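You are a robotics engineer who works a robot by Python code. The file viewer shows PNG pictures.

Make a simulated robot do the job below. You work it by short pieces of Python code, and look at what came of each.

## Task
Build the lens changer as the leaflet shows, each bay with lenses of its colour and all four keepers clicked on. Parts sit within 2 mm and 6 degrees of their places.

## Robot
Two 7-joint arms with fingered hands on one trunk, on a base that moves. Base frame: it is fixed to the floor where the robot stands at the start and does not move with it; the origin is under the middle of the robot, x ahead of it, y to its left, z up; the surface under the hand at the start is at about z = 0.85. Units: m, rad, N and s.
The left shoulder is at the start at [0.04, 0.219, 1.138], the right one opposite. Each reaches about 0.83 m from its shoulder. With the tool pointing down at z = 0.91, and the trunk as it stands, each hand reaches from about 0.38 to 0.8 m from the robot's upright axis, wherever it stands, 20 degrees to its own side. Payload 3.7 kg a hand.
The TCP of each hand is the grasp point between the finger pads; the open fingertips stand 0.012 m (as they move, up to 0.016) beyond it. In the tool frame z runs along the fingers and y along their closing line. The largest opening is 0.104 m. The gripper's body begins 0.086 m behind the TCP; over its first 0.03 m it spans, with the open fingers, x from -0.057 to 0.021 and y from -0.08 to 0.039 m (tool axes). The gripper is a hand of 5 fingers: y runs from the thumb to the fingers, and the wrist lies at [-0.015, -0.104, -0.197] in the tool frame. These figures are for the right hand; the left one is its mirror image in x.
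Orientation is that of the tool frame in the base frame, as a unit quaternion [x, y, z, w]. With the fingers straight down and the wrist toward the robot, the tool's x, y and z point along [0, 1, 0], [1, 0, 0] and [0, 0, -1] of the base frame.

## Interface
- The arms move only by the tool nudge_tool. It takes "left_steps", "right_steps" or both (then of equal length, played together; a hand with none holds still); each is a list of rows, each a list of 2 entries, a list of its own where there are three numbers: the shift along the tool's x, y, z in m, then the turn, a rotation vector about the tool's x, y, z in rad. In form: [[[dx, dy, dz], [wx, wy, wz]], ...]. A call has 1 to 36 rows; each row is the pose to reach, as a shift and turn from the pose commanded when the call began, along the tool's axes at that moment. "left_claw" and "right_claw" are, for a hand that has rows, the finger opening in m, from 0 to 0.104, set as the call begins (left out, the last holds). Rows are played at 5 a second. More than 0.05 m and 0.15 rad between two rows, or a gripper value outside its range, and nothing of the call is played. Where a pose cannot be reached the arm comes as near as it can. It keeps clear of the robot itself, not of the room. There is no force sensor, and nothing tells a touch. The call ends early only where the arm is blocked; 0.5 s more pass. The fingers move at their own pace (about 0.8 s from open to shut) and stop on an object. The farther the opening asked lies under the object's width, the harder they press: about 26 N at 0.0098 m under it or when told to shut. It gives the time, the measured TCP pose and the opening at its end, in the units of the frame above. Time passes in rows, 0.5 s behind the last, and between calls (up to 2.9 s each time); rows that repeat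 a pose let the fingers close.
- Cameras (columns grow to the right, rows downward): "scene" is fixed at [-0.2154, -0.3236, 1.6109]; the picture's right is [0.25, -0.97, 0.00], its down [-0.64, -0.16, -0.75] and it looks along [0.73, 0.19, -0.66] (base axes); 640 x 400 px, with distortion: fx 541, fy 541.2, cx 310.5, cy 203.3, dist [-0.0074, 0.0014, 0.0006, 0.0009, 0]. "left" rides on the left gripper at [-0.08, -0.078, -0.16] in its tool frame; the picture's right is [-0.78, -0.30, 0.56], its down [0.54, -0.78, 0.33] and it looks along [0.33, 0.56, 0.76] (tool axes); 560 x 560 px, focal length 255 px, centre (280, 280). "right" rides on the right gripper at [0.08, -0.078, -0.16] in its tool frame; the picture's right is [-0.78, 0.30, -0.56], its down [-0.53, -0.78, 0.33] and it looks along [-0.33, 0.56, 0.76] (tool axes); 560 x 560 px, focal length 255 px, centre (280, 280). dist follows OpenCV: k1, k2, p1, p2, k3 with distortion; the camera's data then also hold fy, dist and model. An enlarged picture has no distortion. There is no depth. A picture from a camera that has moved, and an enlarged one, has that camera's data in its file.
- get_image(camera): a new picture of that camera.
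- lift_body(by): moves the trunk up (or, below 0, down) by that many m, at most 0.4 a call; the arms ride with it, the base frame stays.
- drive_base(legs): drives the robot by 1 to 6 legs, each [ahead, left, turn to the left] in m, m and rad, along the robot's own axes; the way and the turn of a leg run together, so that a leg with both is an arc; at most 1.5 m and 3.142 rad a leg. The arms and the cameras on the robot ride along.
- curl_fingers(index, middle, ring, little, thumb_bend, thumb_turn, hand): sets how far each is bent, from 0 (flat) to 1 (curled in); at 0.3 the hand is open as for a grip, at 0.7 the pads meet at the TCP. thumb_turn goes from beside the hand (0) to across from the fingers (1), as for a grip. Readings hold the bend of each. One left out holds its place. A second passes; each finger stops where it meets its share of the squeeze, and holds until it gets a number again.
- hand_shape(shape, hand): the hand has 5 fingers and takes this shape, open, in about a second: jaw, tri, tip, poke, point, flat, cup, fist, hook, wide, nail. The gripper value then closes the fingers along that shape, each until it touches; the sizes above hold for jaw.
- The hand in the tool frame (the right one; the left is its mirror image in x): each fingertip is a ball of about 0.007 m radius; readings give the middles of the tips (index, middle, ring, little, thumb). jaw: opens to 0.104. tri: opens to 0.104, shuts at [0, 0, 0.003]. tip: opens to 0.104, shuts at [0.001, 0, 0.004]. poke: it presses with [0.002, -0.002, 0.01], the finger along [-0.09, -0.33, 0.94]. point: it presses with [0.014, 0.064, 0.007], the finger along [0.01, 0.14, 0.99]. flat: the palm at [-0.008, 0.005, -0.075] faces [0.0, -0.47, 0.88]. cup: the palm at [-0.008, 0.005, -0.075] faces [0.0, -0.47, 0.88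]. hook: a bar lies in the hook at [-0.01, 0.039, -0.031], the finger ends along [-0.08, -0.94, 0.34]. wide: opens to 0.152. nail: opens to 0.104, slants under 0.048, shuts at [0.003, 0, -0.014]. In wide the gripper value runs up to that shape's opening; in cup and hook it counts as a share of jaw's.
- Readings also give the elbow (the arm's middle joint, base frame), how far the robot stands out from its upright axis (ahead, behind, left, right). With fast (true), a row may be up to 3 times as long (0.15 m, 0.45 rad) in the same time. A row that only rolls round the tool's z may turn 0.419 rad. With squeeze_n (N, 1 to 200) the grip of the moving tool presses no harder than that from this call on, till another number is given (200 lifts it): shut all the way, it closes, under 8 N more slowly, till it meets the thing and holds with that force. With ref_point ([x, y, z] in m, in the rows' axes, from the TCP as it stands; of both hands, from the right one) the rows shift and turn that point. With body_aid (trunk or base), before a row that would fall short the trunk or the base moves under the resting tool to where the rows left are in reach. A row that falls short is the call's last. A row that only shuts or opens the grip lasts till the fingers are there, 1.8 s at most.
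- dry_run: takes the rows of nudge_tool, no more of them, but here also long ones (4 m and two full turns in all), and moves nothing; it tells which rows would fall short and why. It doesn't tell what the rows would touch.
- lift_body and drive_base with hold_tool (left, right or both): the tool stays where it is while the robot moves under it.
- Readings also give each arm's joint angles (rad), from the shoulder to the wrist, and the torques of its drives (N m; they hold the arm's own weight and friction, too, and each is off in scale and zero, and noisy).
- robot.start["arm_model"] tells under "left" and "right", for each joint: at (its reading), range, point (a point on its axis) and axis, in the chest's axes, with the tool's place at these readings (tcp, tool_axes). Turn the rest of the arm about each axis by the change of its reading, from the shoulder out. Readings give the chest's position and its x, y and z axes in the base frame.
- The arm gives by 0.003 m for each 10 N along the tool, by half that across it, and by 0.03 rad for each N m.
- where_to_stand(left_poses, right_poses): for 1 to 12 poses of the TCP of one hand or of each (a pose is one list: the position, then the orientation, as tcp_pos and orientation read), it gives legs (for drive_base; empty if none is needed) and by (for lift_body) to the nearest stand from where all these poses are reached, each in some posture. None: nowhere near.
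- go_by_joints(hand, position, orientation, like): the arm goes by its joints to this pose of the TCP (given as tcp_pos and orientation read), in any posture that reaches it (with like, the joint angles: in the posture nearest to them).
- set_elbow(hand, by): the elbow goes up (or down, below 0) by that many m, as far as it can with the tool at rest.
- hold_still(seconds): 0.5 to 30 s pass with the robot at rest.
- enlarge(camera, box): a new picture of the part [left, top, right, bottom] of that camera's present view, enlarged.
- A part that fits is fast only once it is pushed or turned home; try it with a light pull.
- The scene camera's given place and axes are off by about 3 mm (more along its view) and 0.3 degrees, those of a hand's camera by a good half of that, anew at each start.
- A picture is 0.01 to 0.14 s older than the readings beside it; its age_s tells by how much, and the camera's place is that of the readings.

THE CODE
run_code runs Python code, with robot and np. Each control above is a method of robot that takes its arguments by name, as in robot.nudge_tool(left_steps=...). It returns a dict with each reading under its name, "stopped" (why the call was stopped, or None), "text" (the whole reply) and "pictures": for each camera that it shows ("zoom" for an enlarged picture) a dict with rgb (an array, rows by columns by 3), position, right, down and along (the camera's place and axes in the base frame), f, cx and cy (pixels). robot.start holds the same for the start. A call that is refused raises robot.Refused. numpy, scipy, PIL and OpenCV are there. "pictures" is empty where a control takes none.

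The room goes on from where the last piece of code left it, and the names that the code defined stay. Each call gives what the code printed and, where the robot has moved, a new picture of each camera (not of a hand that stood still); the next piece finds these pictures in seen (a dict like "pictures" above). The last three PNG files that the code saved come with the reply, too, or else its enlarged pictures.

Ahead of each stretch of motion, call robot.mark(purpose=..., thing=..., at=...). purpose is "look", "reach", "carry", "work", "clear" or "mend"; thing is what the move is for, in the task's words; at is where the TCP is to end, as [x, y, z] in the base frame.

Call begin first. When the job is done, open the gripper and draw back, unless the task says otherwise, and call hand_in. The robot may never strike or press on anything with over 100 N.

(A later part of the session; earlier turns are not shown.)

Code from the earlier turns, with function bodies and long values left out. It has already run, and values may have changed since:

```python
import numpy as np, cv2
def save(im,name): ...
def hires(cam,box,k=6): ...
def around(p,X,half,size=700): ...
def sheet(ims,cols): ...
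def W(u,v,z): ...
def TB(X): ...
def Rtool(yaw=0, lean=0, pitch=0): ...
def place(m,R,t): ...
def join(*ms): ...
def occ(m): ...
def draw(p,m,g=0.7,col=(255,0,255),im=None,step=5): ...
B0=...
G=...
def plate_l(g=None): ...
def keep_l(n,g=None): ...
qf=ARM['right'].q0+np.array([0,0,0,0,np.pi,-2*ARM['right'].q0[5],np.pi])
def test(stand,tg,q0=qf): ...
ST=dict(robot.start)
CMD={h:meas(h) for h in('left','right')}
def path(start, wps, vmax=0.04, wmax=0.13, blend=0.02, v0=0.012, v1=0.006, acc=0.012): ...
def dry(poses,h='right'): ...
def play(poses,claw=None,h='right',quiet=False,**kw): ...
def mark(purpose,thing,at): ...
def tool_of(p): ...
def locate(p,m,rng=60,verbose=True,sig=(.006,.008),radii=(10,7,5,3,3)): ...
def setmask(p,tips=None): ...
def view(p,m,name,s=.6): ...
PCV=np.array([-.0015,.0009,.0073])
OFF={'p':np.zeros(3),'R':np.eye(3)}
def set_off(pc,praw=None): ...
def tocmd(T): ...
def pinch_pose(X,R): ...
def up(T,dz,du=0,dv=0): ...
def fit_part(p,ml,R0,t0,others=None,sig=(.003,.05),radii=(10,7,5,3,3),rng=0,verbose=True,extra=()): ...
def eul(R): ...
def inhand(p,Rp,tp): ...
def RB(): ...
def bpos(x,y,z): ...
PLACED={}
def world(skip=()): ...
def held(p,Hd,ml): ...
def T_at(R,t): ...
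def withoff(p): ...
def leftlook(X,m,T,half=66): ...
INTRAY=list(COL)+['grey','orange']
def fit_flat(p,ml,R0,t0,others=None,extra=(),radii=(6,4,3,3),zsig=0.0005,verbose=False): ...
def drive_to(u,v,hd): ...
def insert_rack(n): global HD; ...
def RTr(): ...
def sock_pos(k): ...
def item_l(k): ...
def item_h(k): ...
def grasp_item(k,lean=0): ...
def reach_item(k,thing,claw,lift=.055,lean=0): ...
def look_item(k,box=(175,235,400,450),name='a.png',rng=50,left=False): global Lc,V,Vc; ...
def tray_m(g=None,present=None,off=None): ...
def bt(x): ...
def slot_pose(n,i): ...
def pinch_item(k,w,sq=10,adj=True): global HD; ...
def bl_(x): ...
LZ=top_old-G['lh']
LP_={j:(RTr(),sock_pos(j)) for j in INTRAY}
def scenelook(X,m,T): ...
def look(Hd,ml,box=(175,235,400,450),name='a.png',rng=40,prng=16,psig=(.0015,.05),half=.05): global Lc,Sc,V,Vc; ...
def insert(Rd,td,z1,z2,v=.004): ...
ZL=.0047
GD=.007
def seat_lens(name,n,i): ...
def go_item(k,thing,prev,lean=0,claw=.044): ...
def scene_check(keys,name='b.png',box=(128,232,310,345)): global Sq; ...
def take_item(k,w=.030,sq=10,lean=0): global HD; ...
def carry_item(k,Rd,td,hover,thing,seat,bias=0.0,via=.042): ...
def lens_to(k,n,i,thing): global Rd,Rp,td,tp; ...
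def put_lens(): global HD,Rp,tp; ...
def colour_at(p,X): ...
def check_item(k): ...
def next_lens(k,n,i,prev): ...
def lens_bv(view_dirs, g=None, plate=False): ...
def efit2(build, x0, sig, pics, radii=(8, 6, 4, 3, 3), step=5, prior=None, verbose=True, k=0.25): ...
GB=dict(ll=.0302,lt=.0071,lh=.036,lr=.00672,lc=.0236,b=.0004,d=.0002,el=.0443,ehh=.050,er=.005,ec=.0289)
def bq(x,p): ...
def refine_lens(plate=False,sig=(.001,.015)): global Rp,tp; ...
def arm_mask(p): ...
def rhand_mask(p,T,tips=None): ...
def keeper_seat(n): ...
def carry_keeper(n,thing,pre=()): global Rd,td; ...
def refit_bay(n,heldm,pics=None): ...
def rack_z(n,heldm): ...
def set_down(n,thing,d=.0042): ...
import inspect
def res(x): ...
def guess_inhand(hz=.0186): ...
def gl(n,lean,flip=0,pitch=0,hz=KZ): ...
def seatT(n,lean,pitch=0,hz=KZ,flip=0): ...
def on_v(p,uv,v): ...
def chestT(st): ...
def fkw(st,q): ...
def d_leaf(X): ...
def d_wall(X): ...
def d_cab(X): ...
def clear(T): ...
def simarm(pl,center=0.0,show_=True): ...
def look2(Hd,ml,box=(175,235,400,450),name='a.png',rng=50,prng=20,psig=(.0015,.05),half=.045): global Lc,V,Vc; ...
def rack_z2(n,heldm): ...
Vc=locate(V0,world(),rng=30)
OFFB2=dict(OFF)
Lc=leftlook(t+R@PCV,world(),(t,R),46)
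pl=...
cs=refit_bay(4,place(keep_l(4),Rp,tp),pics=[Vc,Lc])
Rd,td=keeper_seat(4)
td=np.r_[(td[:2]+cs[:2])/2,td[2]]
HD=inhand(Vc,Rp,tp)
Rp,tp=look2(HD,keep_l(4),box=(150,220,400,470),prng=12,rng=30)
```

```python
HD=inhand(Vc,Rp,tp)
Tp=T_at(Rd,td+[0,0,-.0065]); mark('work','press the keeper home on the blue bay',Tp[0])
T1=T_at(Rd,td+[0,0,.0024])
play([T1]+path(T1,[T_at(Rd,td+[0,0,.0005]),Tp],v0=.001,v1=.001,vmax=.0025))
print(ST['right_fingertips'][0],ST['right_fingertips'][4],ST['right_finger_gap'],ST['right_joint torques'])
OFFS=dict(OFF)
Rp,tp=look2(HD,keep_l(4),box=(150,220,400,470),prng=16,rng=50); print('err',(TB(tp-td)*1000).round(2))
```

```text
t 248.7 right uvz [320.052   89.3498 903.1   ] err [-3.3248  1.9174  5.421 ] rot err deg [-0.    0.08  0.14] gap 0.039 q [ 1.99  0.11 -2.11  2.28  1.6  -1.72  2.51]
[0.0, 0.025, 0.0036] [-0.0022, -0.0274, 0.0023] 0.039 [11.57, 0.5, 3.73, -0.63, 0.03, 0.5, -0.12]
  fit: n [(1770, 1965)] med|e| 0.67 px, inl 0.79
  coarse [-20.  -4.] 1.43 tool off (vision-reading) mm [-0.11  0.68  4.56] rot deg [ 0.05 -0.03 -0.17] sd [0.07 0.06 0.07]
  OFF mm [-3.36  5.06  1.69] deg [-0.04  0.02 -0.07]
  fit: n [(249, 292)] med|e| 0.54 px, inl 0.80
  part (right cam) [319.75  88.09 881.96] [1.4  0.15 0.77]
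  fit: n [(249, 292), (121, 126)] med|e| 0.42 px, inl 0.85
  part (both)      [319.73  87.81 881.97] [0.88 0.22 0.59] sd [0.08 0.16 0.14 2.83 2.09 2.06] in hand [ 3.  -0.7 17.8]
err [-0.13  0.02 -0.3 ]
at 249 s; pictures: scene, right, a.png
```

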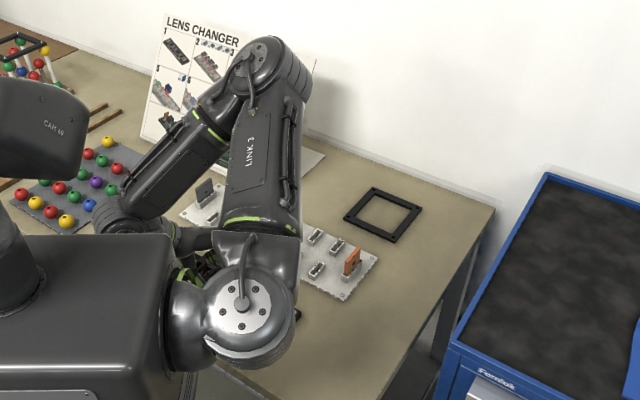

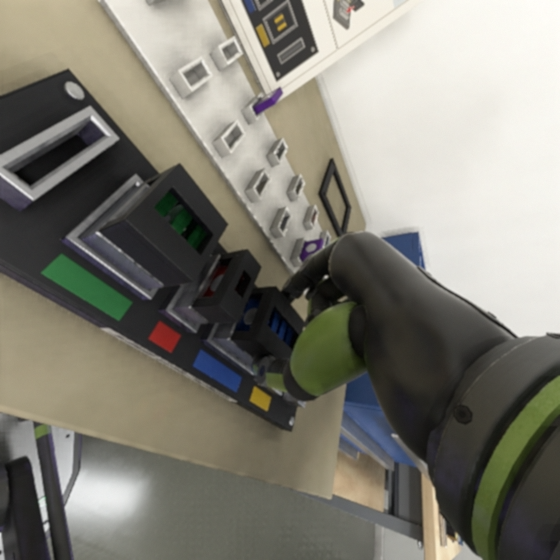

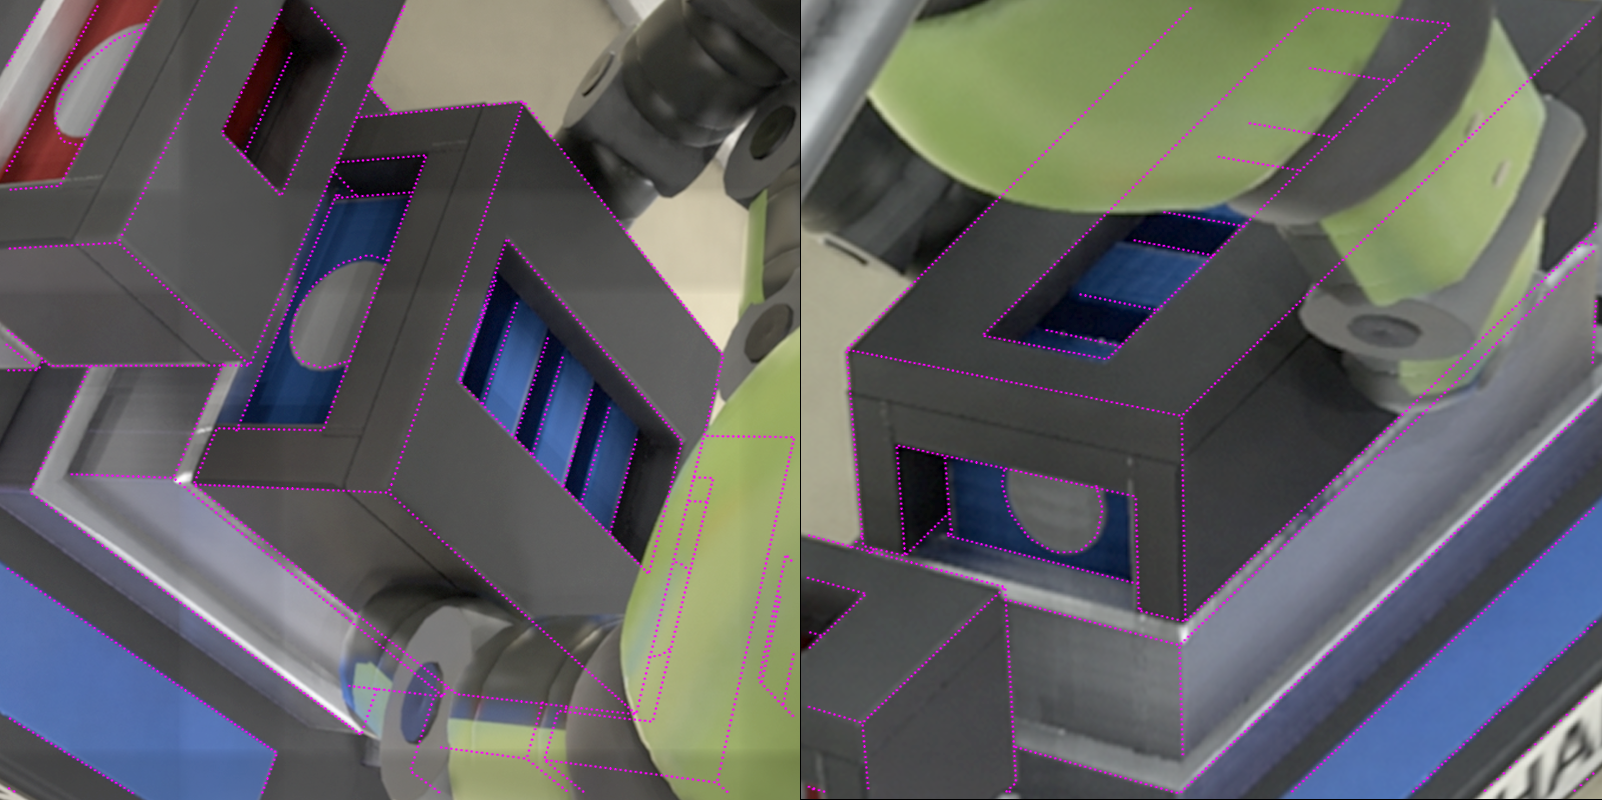

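```python
OFF.update(OFFS)
c0=CMD['right']; Tn=(c0[0]+W(0,0,.0095),c0[1]); mark('work','light pull on the blue keeper',Tn[0])
play(path(c0,[Tn],v0=.003,v1=.001,vmax=.003))
Rp,tp=look2(HD,keep_l(4),box=(150,220,400,470),prng=16,rng=50); print('err',(TB(tp-td)*1000).round(2))
t2=rack_z2(4,place(keep_l(4),Rp,tp))
```

```text
t 249.8 right uvz [319.5112  87.8844 906.7   ] err [-3.8656  0.4519 -0.479 ] rot err deg [-0.28  0.27  0.1 ] gap 0.0382 q [ 2.    0.12 -2.1   2.29  1.61 -1.72  2.5 ]
  fit: n [(1629, 1768)] med|e| 0.70 px, inl 0.81
  coarse [2. 0.] 2.16 tool off (vision-reading) mm [ 0.08 -0.2  -0.56] rot deg [-0.04  0.07 -0.15] sd [0.08 0.07 0.07]
  OFF mm [-3.17  4.18 -3.43] deg [-0.21  0.33 -0.01]
  fit: n [(279, 322)] med|e| 0.38 px, inl 0.77
  part (right cam) [319.79  87.88 883.99] [ 0.82 -0.59 -0.29]
  fit: n [(283, 324), (123, 127)] med|e| 0.37 px, inl 0.84
  part (both)      [319.77  87.95 884.03] [ 0.86 -0.6  -0.28] sd [0.07 0.15 0.12 2.17 2.   1.77] in hand [ 4.9 -0.8 19.4]
err [-0.1   0.16  1.76]
  fit: n [(90, 91), (64, 65)] med|e| 0.31 px, inl 0.91
  rack shift [-0.22  0.25  2.11]
at 250 s; pictures: scene, right, a.png
```

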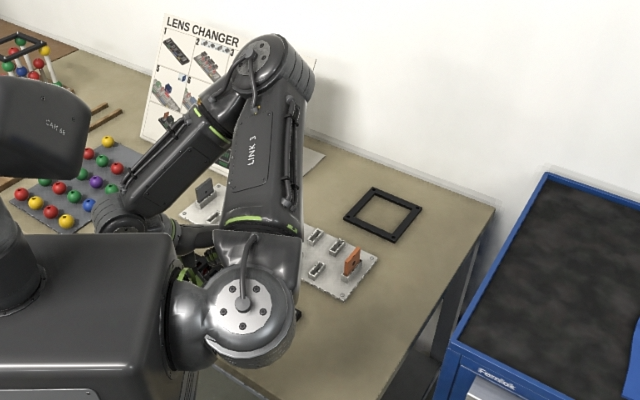

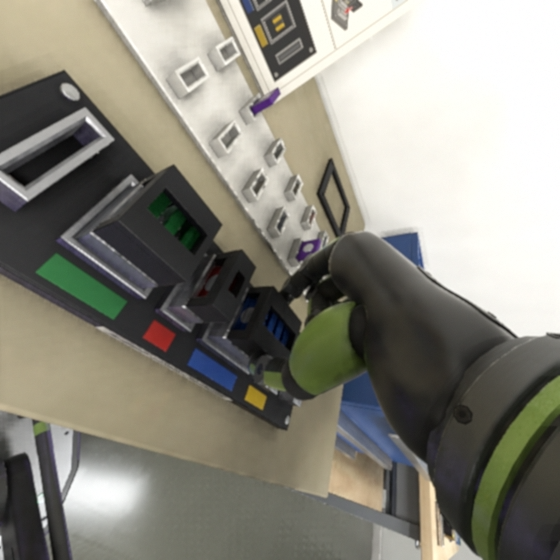

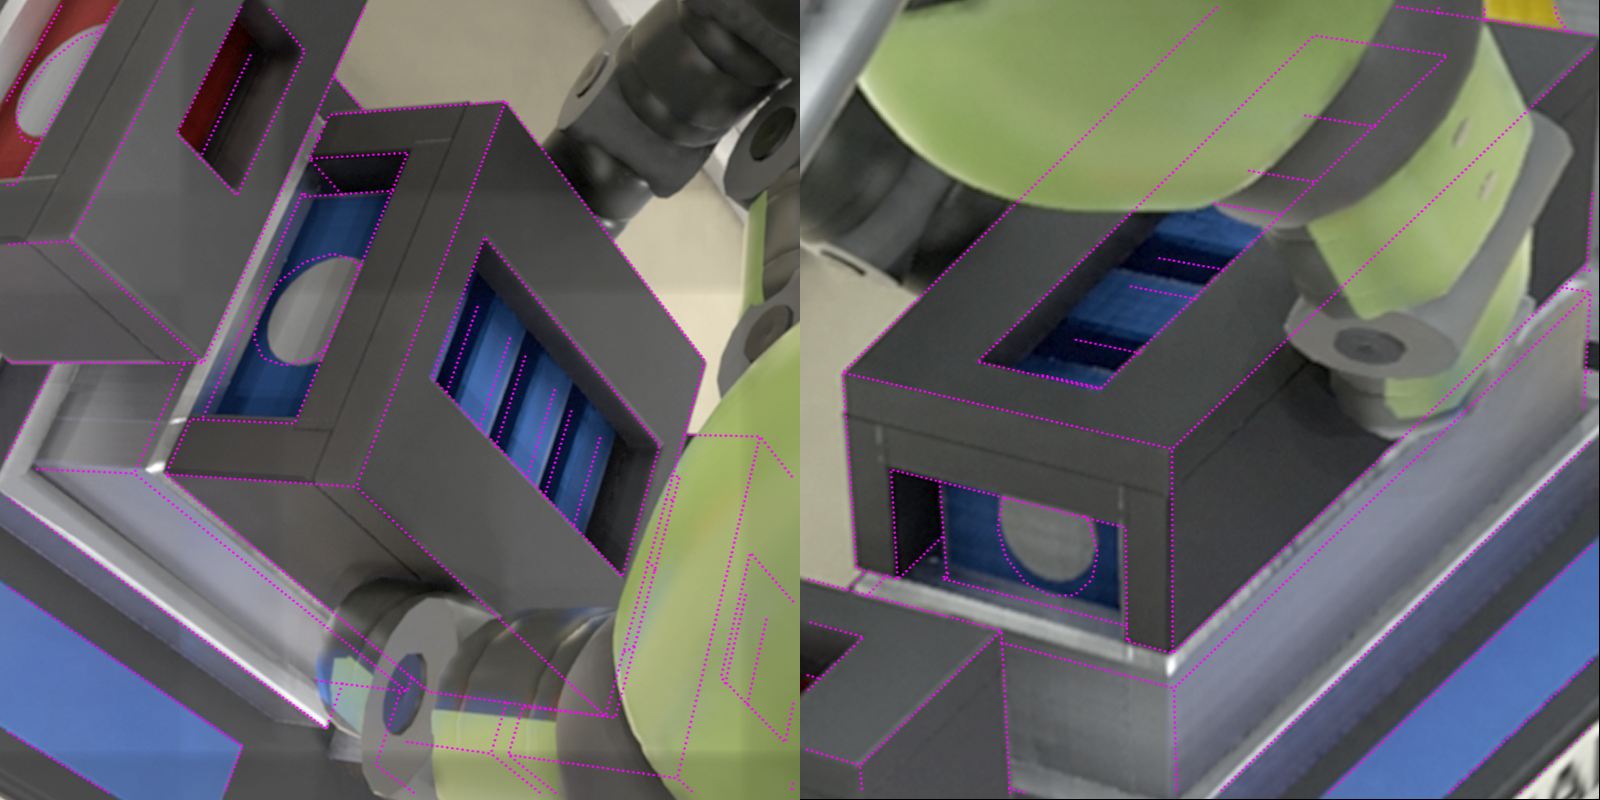

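```python
set_down(4,'keeper on the blue bay',.0036)
Rk,tk=PLACED['k4'][1:]
V=setmask(hires('right',(150,220,400,470))); V0=withoff(V)
Vc=locate(V0,world(),rng=30); set_off(Vc,V)
t,R=tool_of(Vc)
Lc=leftlook(t+R@PCV,world(),(t,R),46)
Rp,tp,sd=fit_part(Vc,keep_l(4),Rk,tk,others=world(['k4']),extra=[Lc],radii=(8,6,4,3,3)); print((TB(tp)*1000).round(2),eul(Rp))
t2=rack_z2(4,place(keep_l(4),Rp,tp)); PLACED['k4']=(keep_l(4),Rp,tp)
save(sheet([draw(around(P,tp+[0,0,.01],.05,700),world()) for P in(Vc,Lc)],2),'a.png')
print(B0,GD,INTRAY,LP_.keys(),LZ,ZL)
```

```text
fit: n [(1930, 2029)] med|e| 0.71 px, inl 0.77
  coarse [-4. -2.] 2.09 tool off (vision-reading) mm [-0.21 -0.11  0.56] rot deg [ 0.02 -0.05 -0.18] sd [0.07 0.06 0.07]
  OFF mm [-3.38  4.07 -2.87] deg [-0.22  0.28 -0.06]
  fit: n [(310, 364), (118, 126)] med|e| 0.32 px, inl 0.86
[319.91  87.75 882.04] [0.62 0.35 0.29]
  fit: n [(87, 102), (46, 51)] med|e| 0.28 px, inl 0.98
  rack shift [0.26 2.02 2.14]
{'u': np.float64(0.3201151959390872), 'v': np.float64(0.1136706618237497), 'z': np.float64(0.8580359937409537), 'yaw': np.float64(-0.0014093936964477876), 'vg': np.float64(0.07859518497965651), 'vr': np.float64(0.02925973942180949), 'vb': np.float64(-0.025636313587214327), 'vy': np.float64(-0.08604887875209548), 'w0': np.float64(0.01602985222825639), 'pitch': np.float64(0.01107243837343552), 'len': np.float64(0.05330709082818347), 'rimh': np.float64(0.008738037466517988), 've0': np.float64(0.1279551187233795), 've1': np.float64(-0.1298997400125185), 'elen': np.float64(0.05339820512844891), 'ew': np.float64(0.01605917800717835), 'eh': np.float64(0.01881761239863894), 'wall': 0.004, 'lab_u': np.float64(-0.03737917592094711), 'lab_l': np.float64(0.012006726383189737), 'lab_w0': np.float64(0.00706470500513138), 'pl': np.float64(0.09720188199753603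), 'pw0': np.float64(0.15531887699109417), 'pw1': np.float64(-0.15492321313967128), 'ph': np.float64(0.011954793021714205), 'ewall': 0.003, 'lab_z': np.float64(0.0011250544931732706), 'pz': np.float64(-0.0010059308664121267), 'pu': np.float64(4.116857468585603e-05)} 0.007 [(1, 1), (0, 4), 'grey', 'orange'] dict_keys([(1, 0), (1, 1), (1, 2), (1, 3), (1, 4), (1, 5), (0, 0), (0, 1), (0, 2), (0, 3), (0, 4), 'grey', 'orange']) 0.8515395674968236 0.0047
at 252 s; pictures: scene, right, a.png
```

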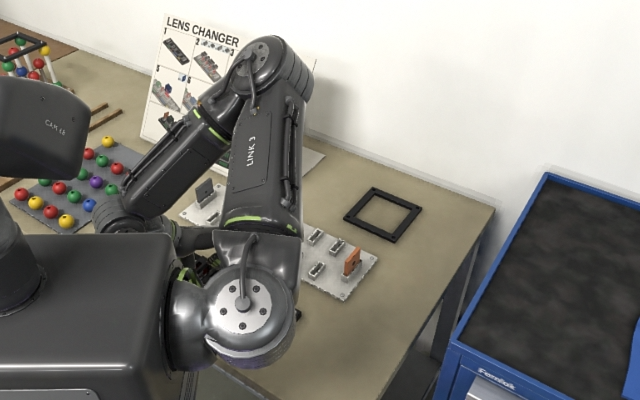

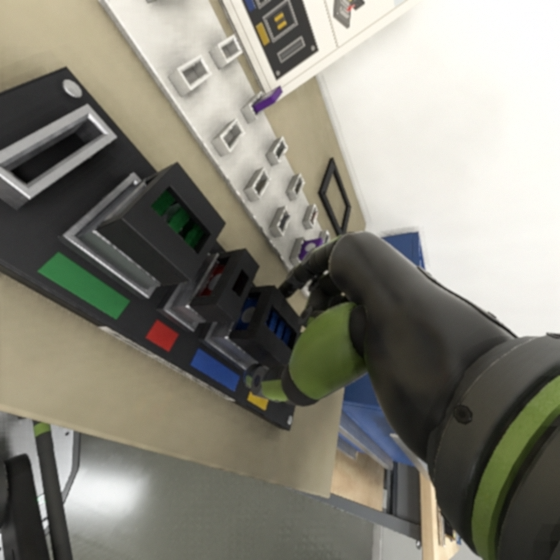

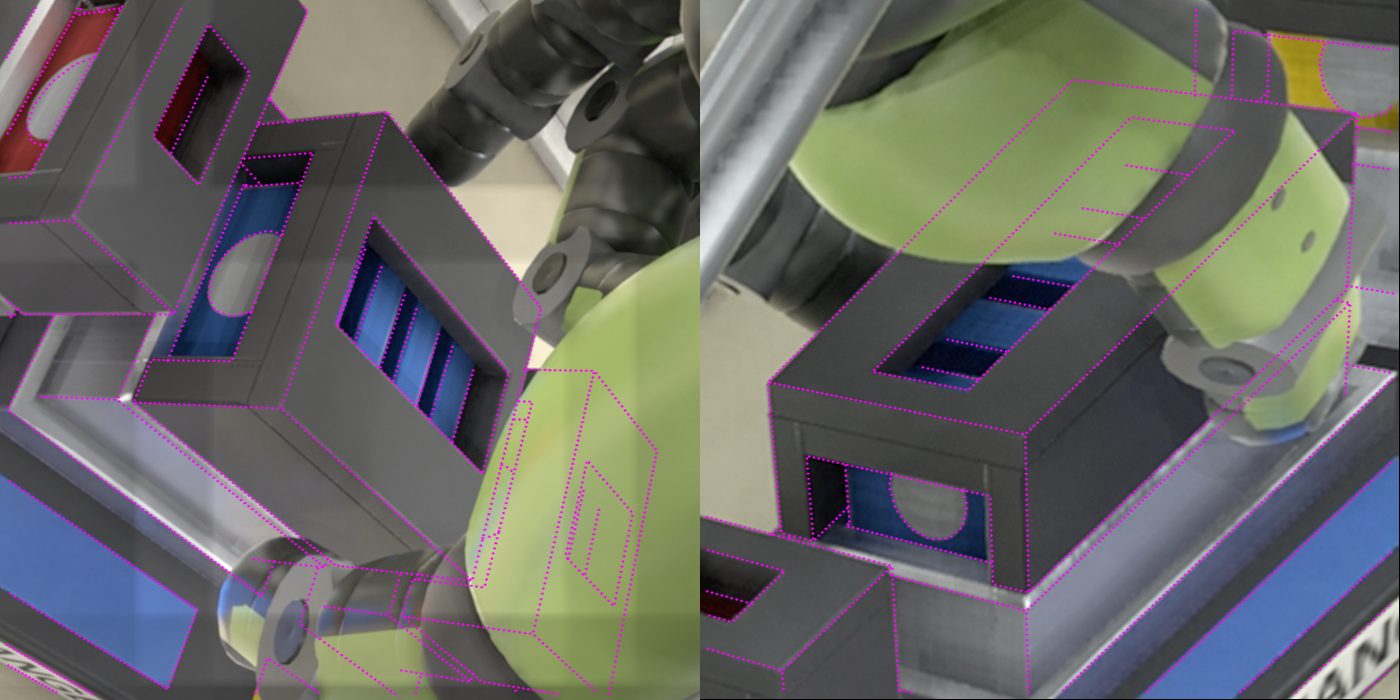

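```python
ml,R,t=PLACED['r4']; R2,t2=fit_flat(Vc,ml,R,t,world(['r4']),[Lc],(4,3,3),zsig=.001,verbose=True); print('rack shift',(TB(t2-t)*1000).round(2))
for k in ('grey','orange'): print(k,TB(LP_[k][1])*1000,eul(LP_[k][0]))
ES={'grey':bpos(0,B0['ve1'],0),'orange':bpos(0,B0['ve0'],0)}; print({k:TB(v)*1000 for k,v in ES.items()})
tg={}
for k in ES:
    tg[k]=grasp_item(k); tg[k+'h']=up(tg[k],.07)
    tg[k+'_s']=pinch_pose(ES[k]+[0,0,.001+G['ehh']-GD],Rtool(0,0)); tg[k+'_sh']=up(tg[k+'_s'],.06)
for st in [(0.004,.03,15,0),(-.115,.04,0,0)]:
    print(st)
    for n,(q,e,P) in test(st,tg,qf).items(): print('    ',n,q.round(2),round(e*1000,1),clear(tg[n]))
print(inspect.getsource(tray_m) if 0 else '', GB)
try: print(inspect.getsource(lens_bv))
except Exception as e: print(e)
```

```text
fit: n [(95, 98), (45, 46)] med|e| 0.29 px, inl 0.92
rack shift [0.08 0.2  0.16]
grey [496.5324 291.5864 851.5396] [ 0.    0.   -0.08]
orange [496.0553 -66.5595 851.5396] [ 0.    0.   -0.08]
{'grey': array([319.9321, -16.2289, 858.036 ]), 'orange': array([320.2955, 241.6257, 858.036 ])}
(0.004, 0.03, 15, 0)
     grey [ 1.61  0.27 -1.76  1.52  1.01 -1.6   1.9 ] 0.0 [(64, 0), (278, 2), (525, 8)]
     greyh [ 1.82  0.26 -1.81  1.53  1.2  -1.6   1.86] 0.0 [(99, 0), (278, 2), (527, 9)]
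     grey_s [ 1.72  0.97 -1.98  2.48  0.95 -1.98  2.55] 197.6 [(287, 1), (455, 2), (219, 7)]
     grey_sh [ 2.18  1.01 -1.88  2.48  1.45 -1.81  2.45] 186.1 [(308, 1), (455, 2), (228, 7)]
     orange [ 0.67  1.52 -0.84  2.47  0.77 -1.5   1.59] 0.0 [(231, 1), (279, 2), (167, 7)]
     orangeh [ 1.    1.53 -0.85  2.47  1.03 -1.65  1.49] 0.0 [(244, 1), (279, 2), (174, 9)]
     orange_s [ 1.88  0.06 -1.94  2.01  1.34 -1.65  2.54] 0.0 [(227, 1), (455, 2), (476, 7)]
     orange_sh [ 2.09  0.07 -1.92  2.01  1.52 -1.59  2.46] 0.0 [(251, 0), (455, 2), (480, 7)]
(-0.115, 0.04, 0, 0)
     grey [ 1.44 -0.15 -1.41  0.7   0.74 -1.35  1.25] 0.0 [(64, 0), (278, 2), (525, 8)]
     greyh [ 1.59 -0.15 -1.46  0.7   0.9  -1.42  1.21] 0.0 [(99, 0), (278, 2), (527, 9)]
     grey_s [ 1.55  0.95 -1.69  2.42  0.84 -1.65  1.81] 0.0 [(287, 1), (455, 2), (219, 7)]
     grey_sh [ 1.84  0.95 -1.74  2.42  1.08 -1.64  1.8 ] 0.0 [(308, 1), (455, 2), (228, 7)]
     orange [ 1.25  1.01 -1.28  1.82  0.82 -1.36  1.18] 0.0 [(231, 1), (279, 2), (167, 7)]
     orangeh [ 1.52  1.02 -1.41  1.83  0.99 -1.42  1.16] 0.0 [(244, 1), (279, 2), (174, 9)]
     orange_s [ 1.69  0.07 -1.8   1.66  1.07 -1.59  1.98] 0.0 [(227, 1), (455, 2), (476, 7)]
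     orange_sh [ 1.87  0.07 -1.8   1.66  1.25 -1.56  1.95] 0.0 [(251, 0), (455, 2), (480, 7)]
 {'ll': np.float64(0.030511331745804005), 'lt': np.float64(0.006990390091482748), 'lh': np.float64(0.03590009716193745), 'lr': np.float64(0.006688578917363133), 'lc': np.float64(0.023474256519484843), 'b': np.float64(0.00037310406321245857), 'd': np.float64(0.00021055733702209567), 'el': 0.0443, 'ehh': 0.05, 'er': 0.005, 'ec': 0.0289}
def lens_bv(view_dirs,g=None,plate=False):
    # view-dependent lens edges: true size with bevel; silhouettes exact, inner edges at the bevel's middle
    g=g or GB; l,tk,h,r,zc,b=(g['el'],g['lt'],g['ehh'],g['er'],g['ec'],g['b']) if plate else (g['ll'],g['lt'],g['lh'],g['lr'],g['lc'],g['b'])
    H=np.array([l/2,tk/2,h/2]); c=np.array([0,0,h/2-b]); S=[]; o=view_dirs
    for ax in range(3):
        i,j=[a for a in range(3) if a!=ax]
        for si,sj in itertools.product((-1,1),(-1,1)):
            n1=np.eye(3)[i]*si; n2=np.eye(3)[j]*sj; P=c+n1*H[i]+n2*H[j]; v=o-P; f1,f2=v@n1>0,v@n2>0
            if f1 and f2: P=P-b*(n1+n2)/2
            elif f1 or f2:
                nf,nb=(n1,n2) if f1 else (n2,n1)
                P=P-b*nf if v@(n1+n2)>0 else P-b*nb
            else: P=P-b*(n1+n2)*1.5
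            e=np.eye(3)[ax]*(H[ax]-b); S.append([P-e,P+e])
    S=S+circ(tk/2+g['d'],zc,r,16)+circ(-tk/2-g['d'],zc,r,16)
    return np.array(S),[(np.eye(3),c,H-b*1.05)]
at 252 s; pictures: none, as the robot has not moved
```

```python
OFF['p']=W(-.003,.003,-.0015); OFF['R']=OFFB2['R']
c0=CMD['right']; Tg=tocmd(grasp_item('grey')); Th=up(Tg,.021)
pl=path(c0,[up(c0,.045),up(Tg,.052),Th],blend=.022,v0=.006,v1=.005)
simarm(pl); dry(pl)
mark('reach','grey end plate',Tg[0]); play(pl)
look_item('grey',box=(150,220,400,470)); check_item('grey')
```

```text
[0.323 0.087 0.915] [ 2.02  0.14 -2.1   2.29  1.61 -1.72  2.48] 0.0 elbow [0.411 0.019 1.269] cab 0.432 [(235, 1), (451, 2), (347, 9)]
[0.325 0.089 0.938] [ 2.07  0.17 -2.05  2.3   1.66 -1.74  2.44] 0.0 elbow [0.409 0.008 1.284] cab 0.435 [(242, 1), (450, 2), (349, 9)]
[0.344 0.111 0.949] [ 2.09  0.21 -2.04  2.24  1.63 -1.73  2.35] 0.0 elbow [ 0.412 -0.006  1.29 ] cab 0.43 [(226, 1), (431, 2), (367, 9)]
[0.369 0.14  0.95 ] [ 2.08  0.24 -2.06  2.14  1.55 -1.7   2.27] 0.0 elbow [ 0.418 -0.014  1.286] cab 0.422 [(200, 0), (405, 2), (391, 9)]
[0.395 0.17  0.951] [ 2.07  0.26 -2.06  2.04  1.49 -1.65  2.19] 0.0 elbow [ 0.422 -0.017  1.281] cab 0.416 [(177, 0), (380, 2), (416, 9)]
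[0.42  0.199 0.952] [ 2.05  0.26 -2.07  1.94  1.43 -1.6   2.13] 0.0 elbow [ 0.425 -0.017  1.275] cab 0.411 [(155, 0), (355, 2), (442, 9)]
[0.445 0.228 0.953] [ 2.02  0.26 -2.06  1.82  1.39 -1.54  2.07] 0.0 elbow [ 0.428 -0.015  1.267] cab 0.408 [(133, 0), (329, 2), (468, 9)]
[0.471 0.258 0.954] [ 1.99  0.25 -2.06  1.7   1.35 -1.47  2.01] 0.0 elbow [ 0.429 -0.009  1.259] cab 0.405 [(112, 0), (304, 2), (494, 9)]
[0.492 0.283 0.952] [ 1.95  0.23 -2.06  1.59  1.32 -1.41  1.96] 0.0 elbow [ 0.43  -0.002  1.249] cab 0.403 [(92, 0), (282, 2), (516, 9)]
[0.499 0.29  0.934] [ 1.91  0.22 -2.07  1.56  1.29 -1.38  1.97] 0.0 elbow [0.432 0.004 1.237] cab 0.399 [(78, 0), (276, 2), (522, 9)]
[0.499 0.29  0.924] [ 1.89  0.22 -2.08  1.55  1.27 -1.37  1.99] 0.0 elbow [0.433 0.006 1.231] cab 0.397 [(73, 0), (276, 2), (522, 9)]
11 rows; every row is in reach
right fingertips at the last pose, as now bent (base frame): [[0.598, 0.096, 0.92], [0.558, 0.1, 0.971], [0.549, 0.086, 0.979], [0.543, 0.077, 0.985], [0.529, 0.12, 0.92]]
t 254.7 right uvz [495.4942 290.9821 922.4   ] err [-3.1403  0.8944 -1.3823] rot err deg [-0.19  0.15 -0.16] gap 0.0572 q [ 1.87  0.22 -2.05  1.56  1.25 -1.4   1.99]
  fit: n [(1171, 1204)] med|e| 0.57 px, inl 0.82
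  coarse [ 8. 16.] 2.06 tool off (vision-reading) mm [ 2.16  1.35 -0.68] rot deg [ 0.03 -0.02 -0.21] sd [0.19 0.1  0.13]
  OFF mm [-0.84  4.35 -2.18] deg [-0.27  0.13 -0.25]
  fit: n [(160, 184)] med|e| 0.35 px, inl 0.81
  item grey was [496.53 291.59 851.54] now [496.39 291.35 851.46] [-0.21  0.08 -0.07] pinch [498.7 292.9 914.3]
  colour grey [73. 73. 72.] shift mm 0.29
at 255 s; pictures: scene, right, a.png
```

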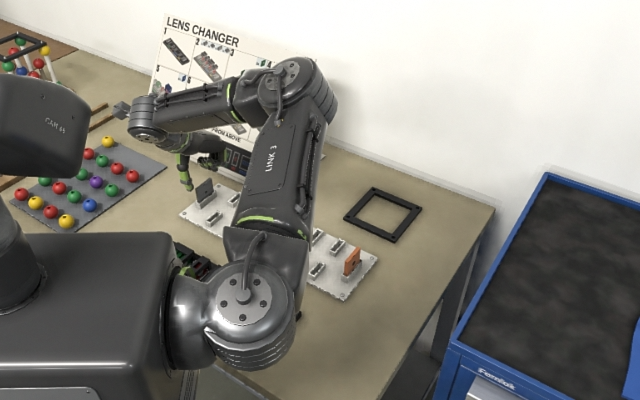

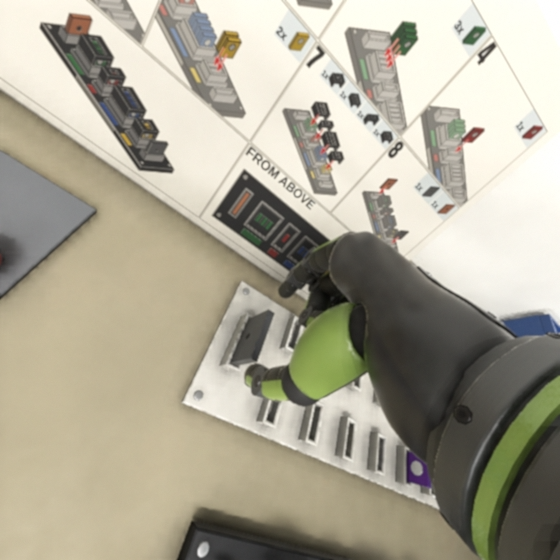

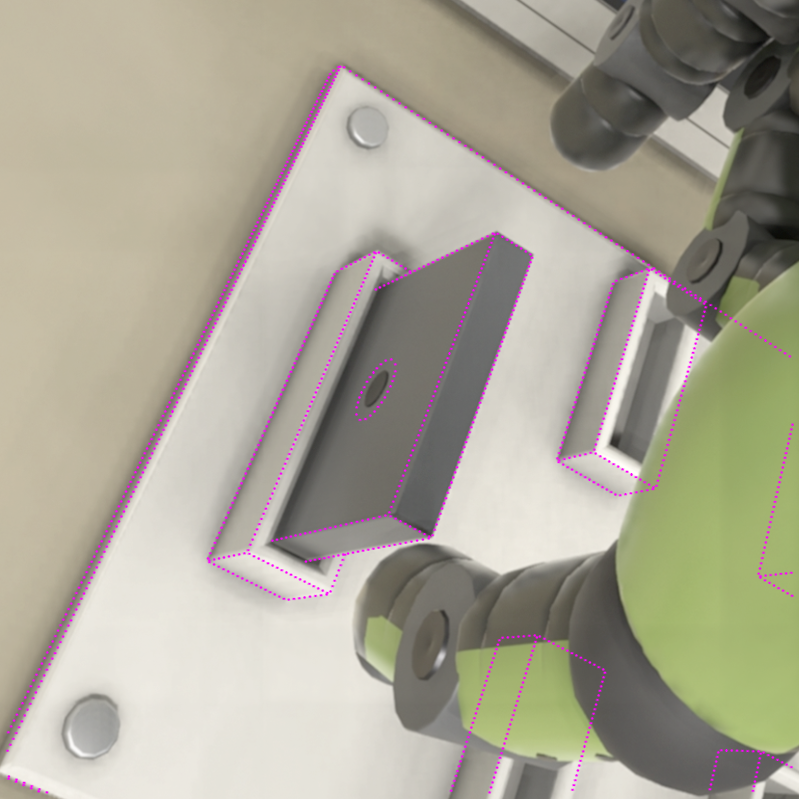

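```python
G['er']=.003; GB['er']=.003
take_item('grey',w=.044,sq=10)
c0=CMD['right']; a=up(c0,.018)
Rd,td=RB(),ES['grey']
mark('carry','grey end plate into the right end slot',T_at(Rd,td+[0,0,.0013])[0])
b=up(c0,.085,-.015,-.015)
pl=path(c0,[a],v0=.004,v1=.008,vmax=.008)+path(a,[up(c0,.05),b],blend=.02,v0=.012,v1=.008,acc=.009)
play(pl); INTRAY.remove('grey'); print(ST['right_fingertips'][0],ST['right_fingertips'][4])
V=hires('right',(175,235,400,450)); save(V['rgb'],'a.png')
```

```text
gap 0.0385 [-0.0012, 0.0256, 0.0036] [-0.0004, -0.0271, 0.0026]
t 260.0 right uvz [477.1849 272.9136 988.7   ] err [-4.2112 -0.7448  0.3166] rot err deg [-0.12  0.15 -0.01] gap 0.0391 q [ 1.98  0.29 -1.94  1.67  1.34 -1.52  1.96]
[0.0006, 0.0265, 0.0045] [-0.0004, -0.0271, 0.0026]
at 260 s; pictures: scene, right, a.png
```

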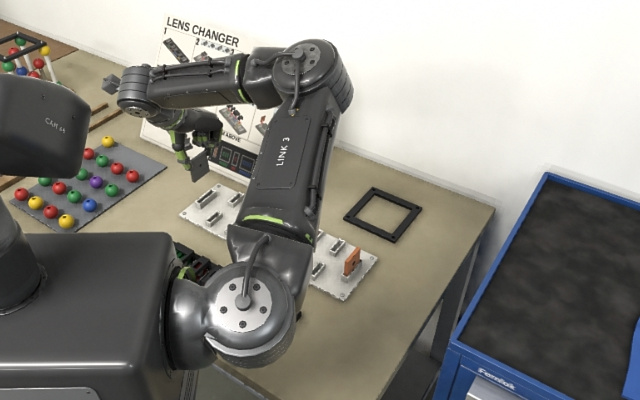

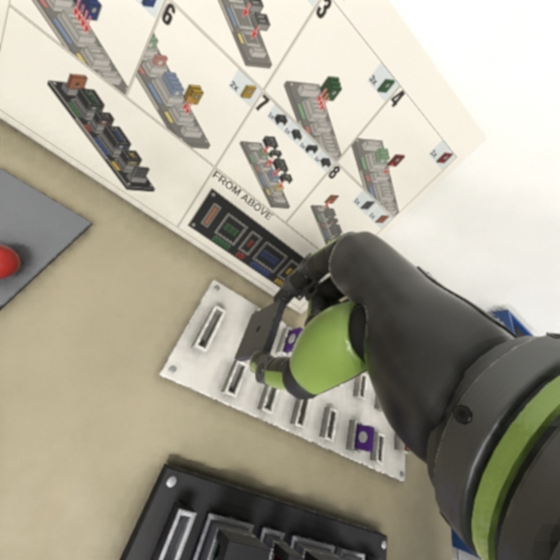

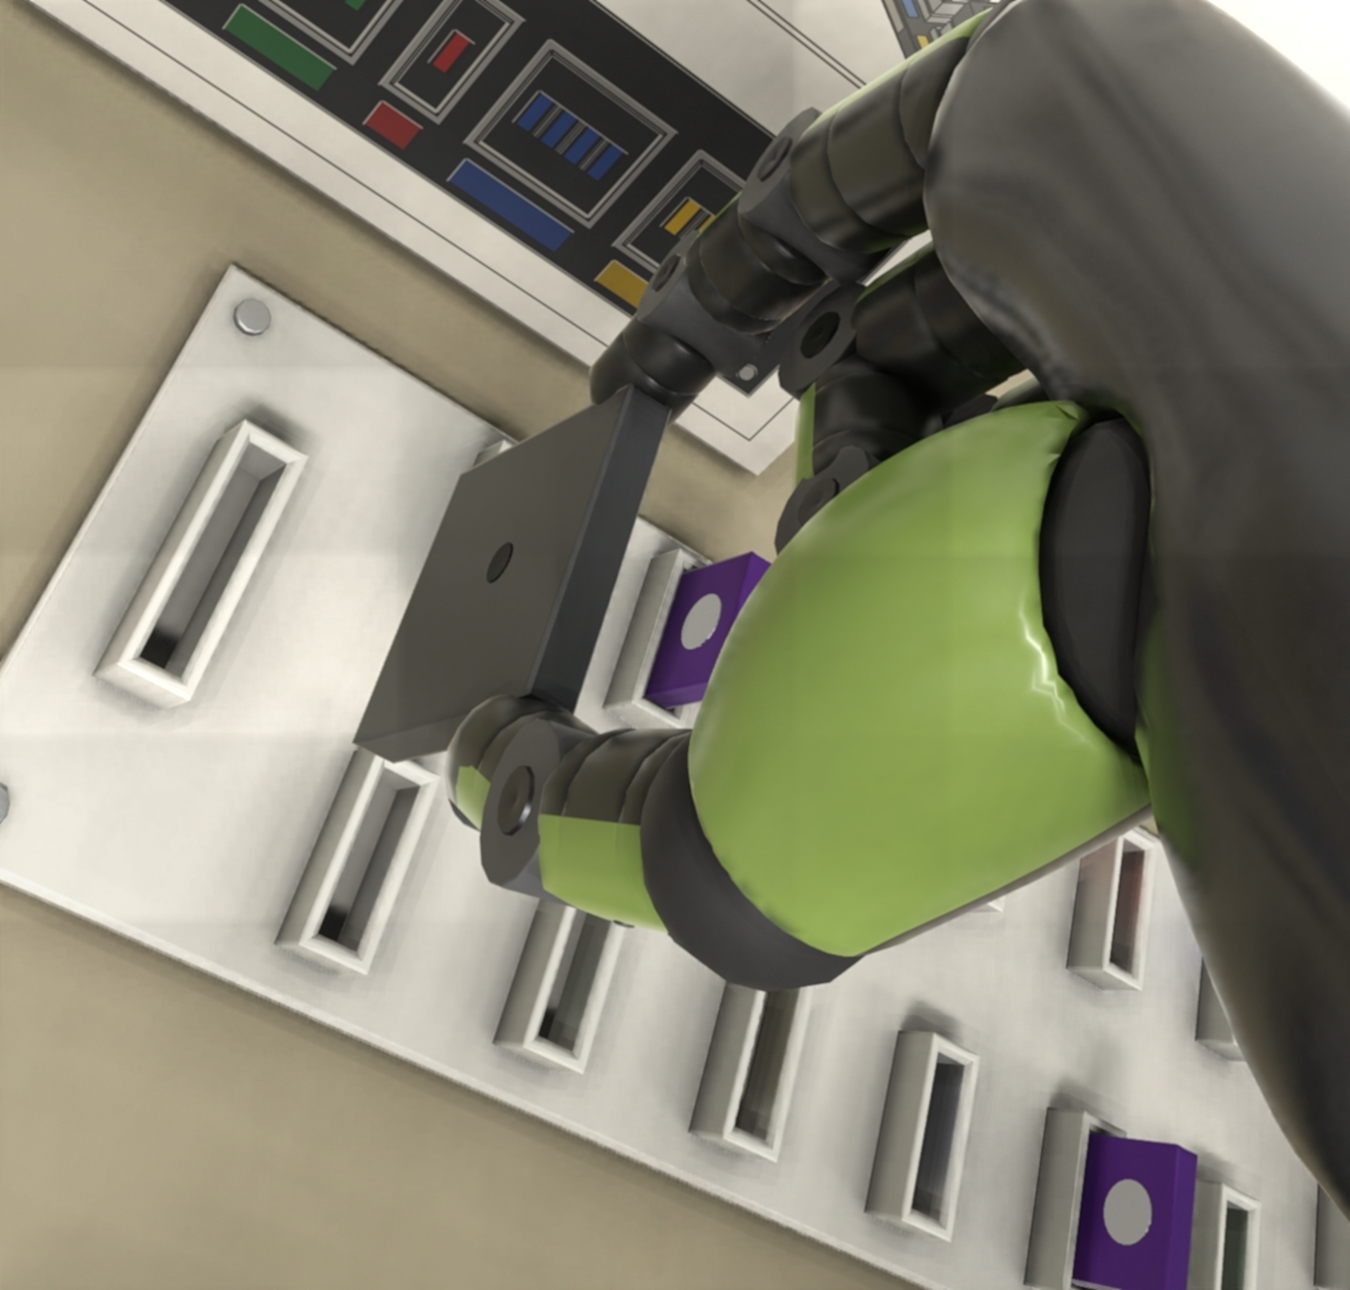

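```python
r=drive_to(-.115,.04,0); print(r['stopped'])
V=setmask(hires('right',(150,220,400,470))); V0=withoff(V)
Vc=locate(V0,join(world(),tray_m(present=INTRAY),occ(held(V0,HD,plate_l()))),rng=90); set_off(Vc,V)
t,R=tool_of(Vc); Rp,tp,sd=fit_part(Vc,plate_l(),R@HD[0],t+R@HD[1],others=world(),rng=16,sig=(.0015,.05)); print((TB(tp)*1000).round(2),eul(Rp))
HD=inhand(Vc,Rp,tp)
c0=CMD['right']; Th=T_at(Rd,td+[0,0,.0265])
pl=path(c0,[up(Th,.05,.012,0),Th],blend=.02,v0=.012,v1=.003,acc=.009)
simarm(pl); dry(pl)
for T in pl: print((TB(T[0]+T[1]@HD[1]+OFF['p'])*1000).round(0),end=' ')
view(Vc,join(world(),place(plate_l(),Rp,tp)),'a.png',.6)
```

```text
base [-0.1166  0.0423] 0.4583662361046586
t 261.9 right uvz [404.9412 151.2233 988.6   ] err [-1.7577 -7.3172  0.2166] rot err deg [-0.15  0.12 -0.64] gap 0.0374 q [ 1.98  0.29 -1.94  1.67  1.33 -1.52  1.96]
None
  fit: n [(2818, 2945)] med|e| 0.58 px, inl 0.83
  coarse [-44.  -4.] 1.63 tool off (vision-reading) mm [-0.2  -7.66  1.21] rot deg [-0.05 -0.14 -0.1 ] sd [0.09 0.09 0.08]
  OFF mm [-1.04 -3.31 -0.97] deg [-0.17  0.06 -0.67]
  fit: n [(198, 198)] med|e| 0.16 px, inl 1.00
[406.43 153.85 937.27] [ -0.87  -0.72 -15.93]
[0.4   0.144 0.988] [ 1.99  0.33 -1.95  1.72  1.32 -1.5   1.95] 0.0 elbow [ 0.287 -0.132  1.259] cab 0.344 [(192, 0), (373, 2), (379, 7)]
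[0.391 0.121 0.988] [ 2.01  0.41 -1.96  1.84  1.3  -1.49  1.95] 0.0 elbow [ 0.286 -0.158  1.261] cab 0.336 [(204, 0), (383, 2), (358, 7)]
[0.377 0.091 0.987] [ 2.04  0.52 -1.97  1.98  1.27 -1.47  1.94] 0.0 elbow [ 0.282 -0.194  1.263] cab 0.326 [(224, 0), (396, 2), (329, 7)]
[0.362 0.055 0.987] [ 2.07  0.65 -1.99  2.13  1.23 -1.45  1.91] 0.0 elbow [ 0.273 -0.236  1.262] cab 0.318 [(249, 0), (411, 2), (295, 9)]
[0.347 0.02  0.986] [ 2.11  0.8  -2.02  2.26  1.2  -1.43  1.85] 0.0 elbow [ 0.257 -0.28   1.255] cab 0.313 [(277, 0), (427, 2), (261, 9)]
[ 0.333 -0.008  0.98 ] [ 2.13  0.92 -2.05  2.36  1.15 -1.41  1.8 ] 0.0 elbow [ 0.242 -0.315  1.244] cab 0.309 [(299, 1), (441, 2), (234, 9)]
[ 0.326 -0.013  0.958] [ 2.09  0.93 -2.08  2.4   1.07 -1.4   1.85] 0.0 elbow [ 0.245 -0.316  1.234] cab 0.299 [(297, 1), (448, 2), (226, 7)]
[ 0.322 -0.013  0.943] [ 2.05  0.92 -2.11  2.42  1.01 -1.4   1.89] 0.0 elbow [ 0.249 -0.313  1.227] cab 0.291 [(294, 1), (452, 2), (223, 7)]
[ 0.32  -0.013  0.936] [ 2.03  0.92 -2.12  2.42  0.99 -1.39  1.9 ] 0.0 elbow [ 0.251 -0.311  1.224] cab 0.287 [(292, 1), (453, 2), (222, 7)]
9 rows; every row is in reach
right fingertips at the last pose, as now bent (base frame): [[0.317, -0.132, 0.932], [0.288, -0.132, 0.995], [0.281, -0.148, 1.001], [0.276, -0.159, 1.006], [0.266, -0.114, 0.933]]
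[400. 139. 937.] [390. 117. 937.] [377.  87. 936.] [362.  52. 936.] [346.  16. 935.] [332. -12. 929.] [325. -16. 907.] [322. -16. 892.] [320. -16. 885.]
at 262 s; pictures: scene, right, left, a.png
```

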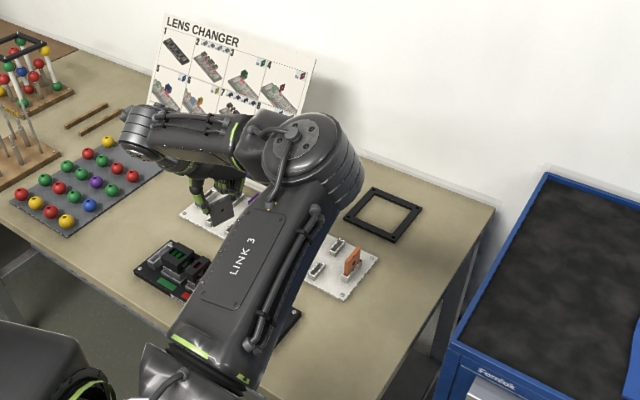

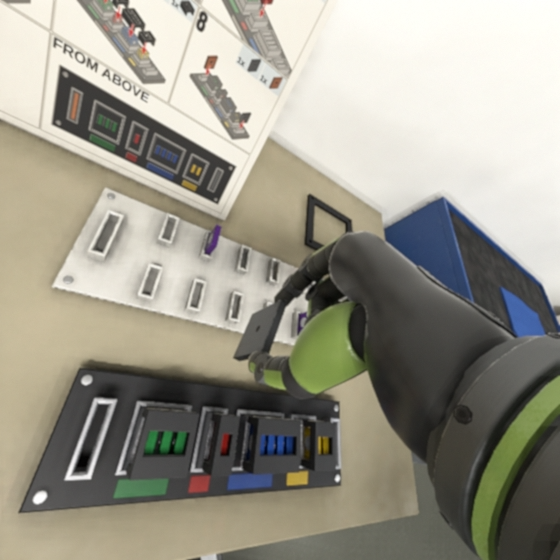

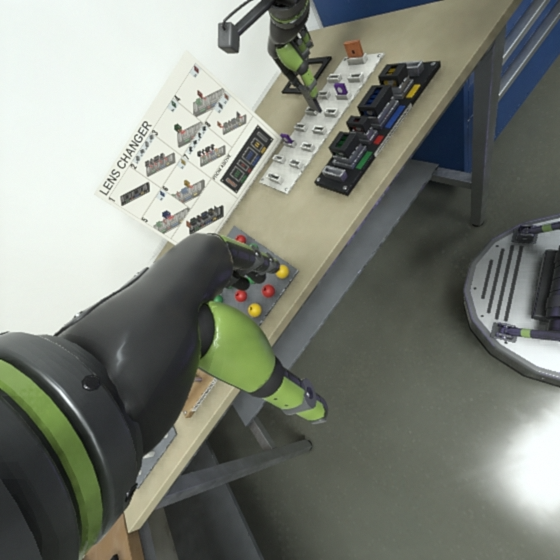

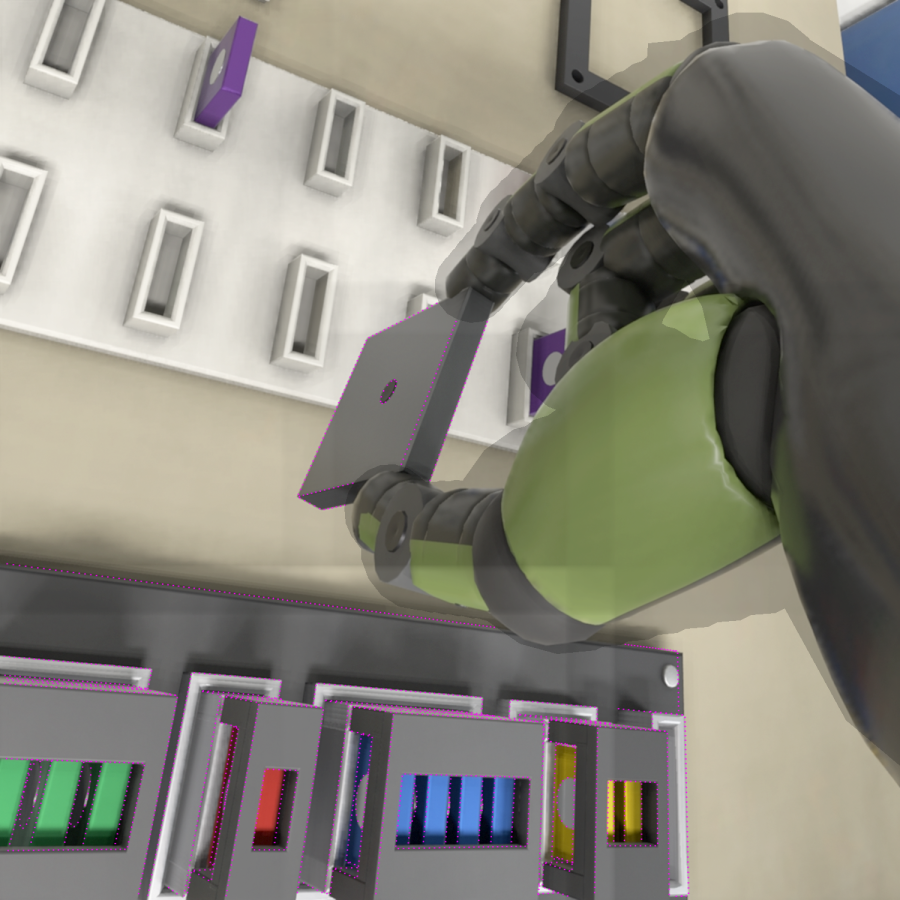

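```python
play(pl)
Rp,tp=look2(HD,plate_l(),box=(150,220,400,470),prng=16,rng=50,half=.06); print('err',(TB(tp-td)*1000).round(2))
Sx=hires('scene',[230,260,330,360]); save(Sx['rgb'],'b.png')
```

```text
t 264.8 right uvz [317.4687 -18.428  936.5   ] err [-3.0167 -5.8647  0.8265] rot err deg [-0.2   0.2  -0.58] gap 0.0372 q [ 2.03  0.93 -2.1   2.44  1.   -1.42  1.92]
  fit: n [(1340, 1375)] med|e| 0.51 px, inl 0.85
  coarse [ -2. -24.] 2.03 tool off (vision-reading) mm [-2.93 -2.26 -0.37] rot deg [ 0.   -0.18 -0.3 ] sd [0.13 0.18 0.09]
  OFF mm [-3.97 -5.57 -1.34] deg [-0.17  0.18 -0.89]
  fit: n [(198, 198)] med|e| 0.25 px, inl 0.93
  part (right cam) [317.02 -19.71 883.65] [-0.7   0.59  0.37]
  fit: n [(185, 198), (120, 122)] med|e| 0.30 px, inl 0.92
  part (both)      [317.65 -19.69 883.7 ] [-0.71  0.52  0.35] sd [0.11 0.08 0.12 2.01 4.83 2.59] in hand [-2.4  1.7 50.6]
err [-2.28 -3.46 25.67]
at 265 s; pictures: scene, right, a.png, b.png
```

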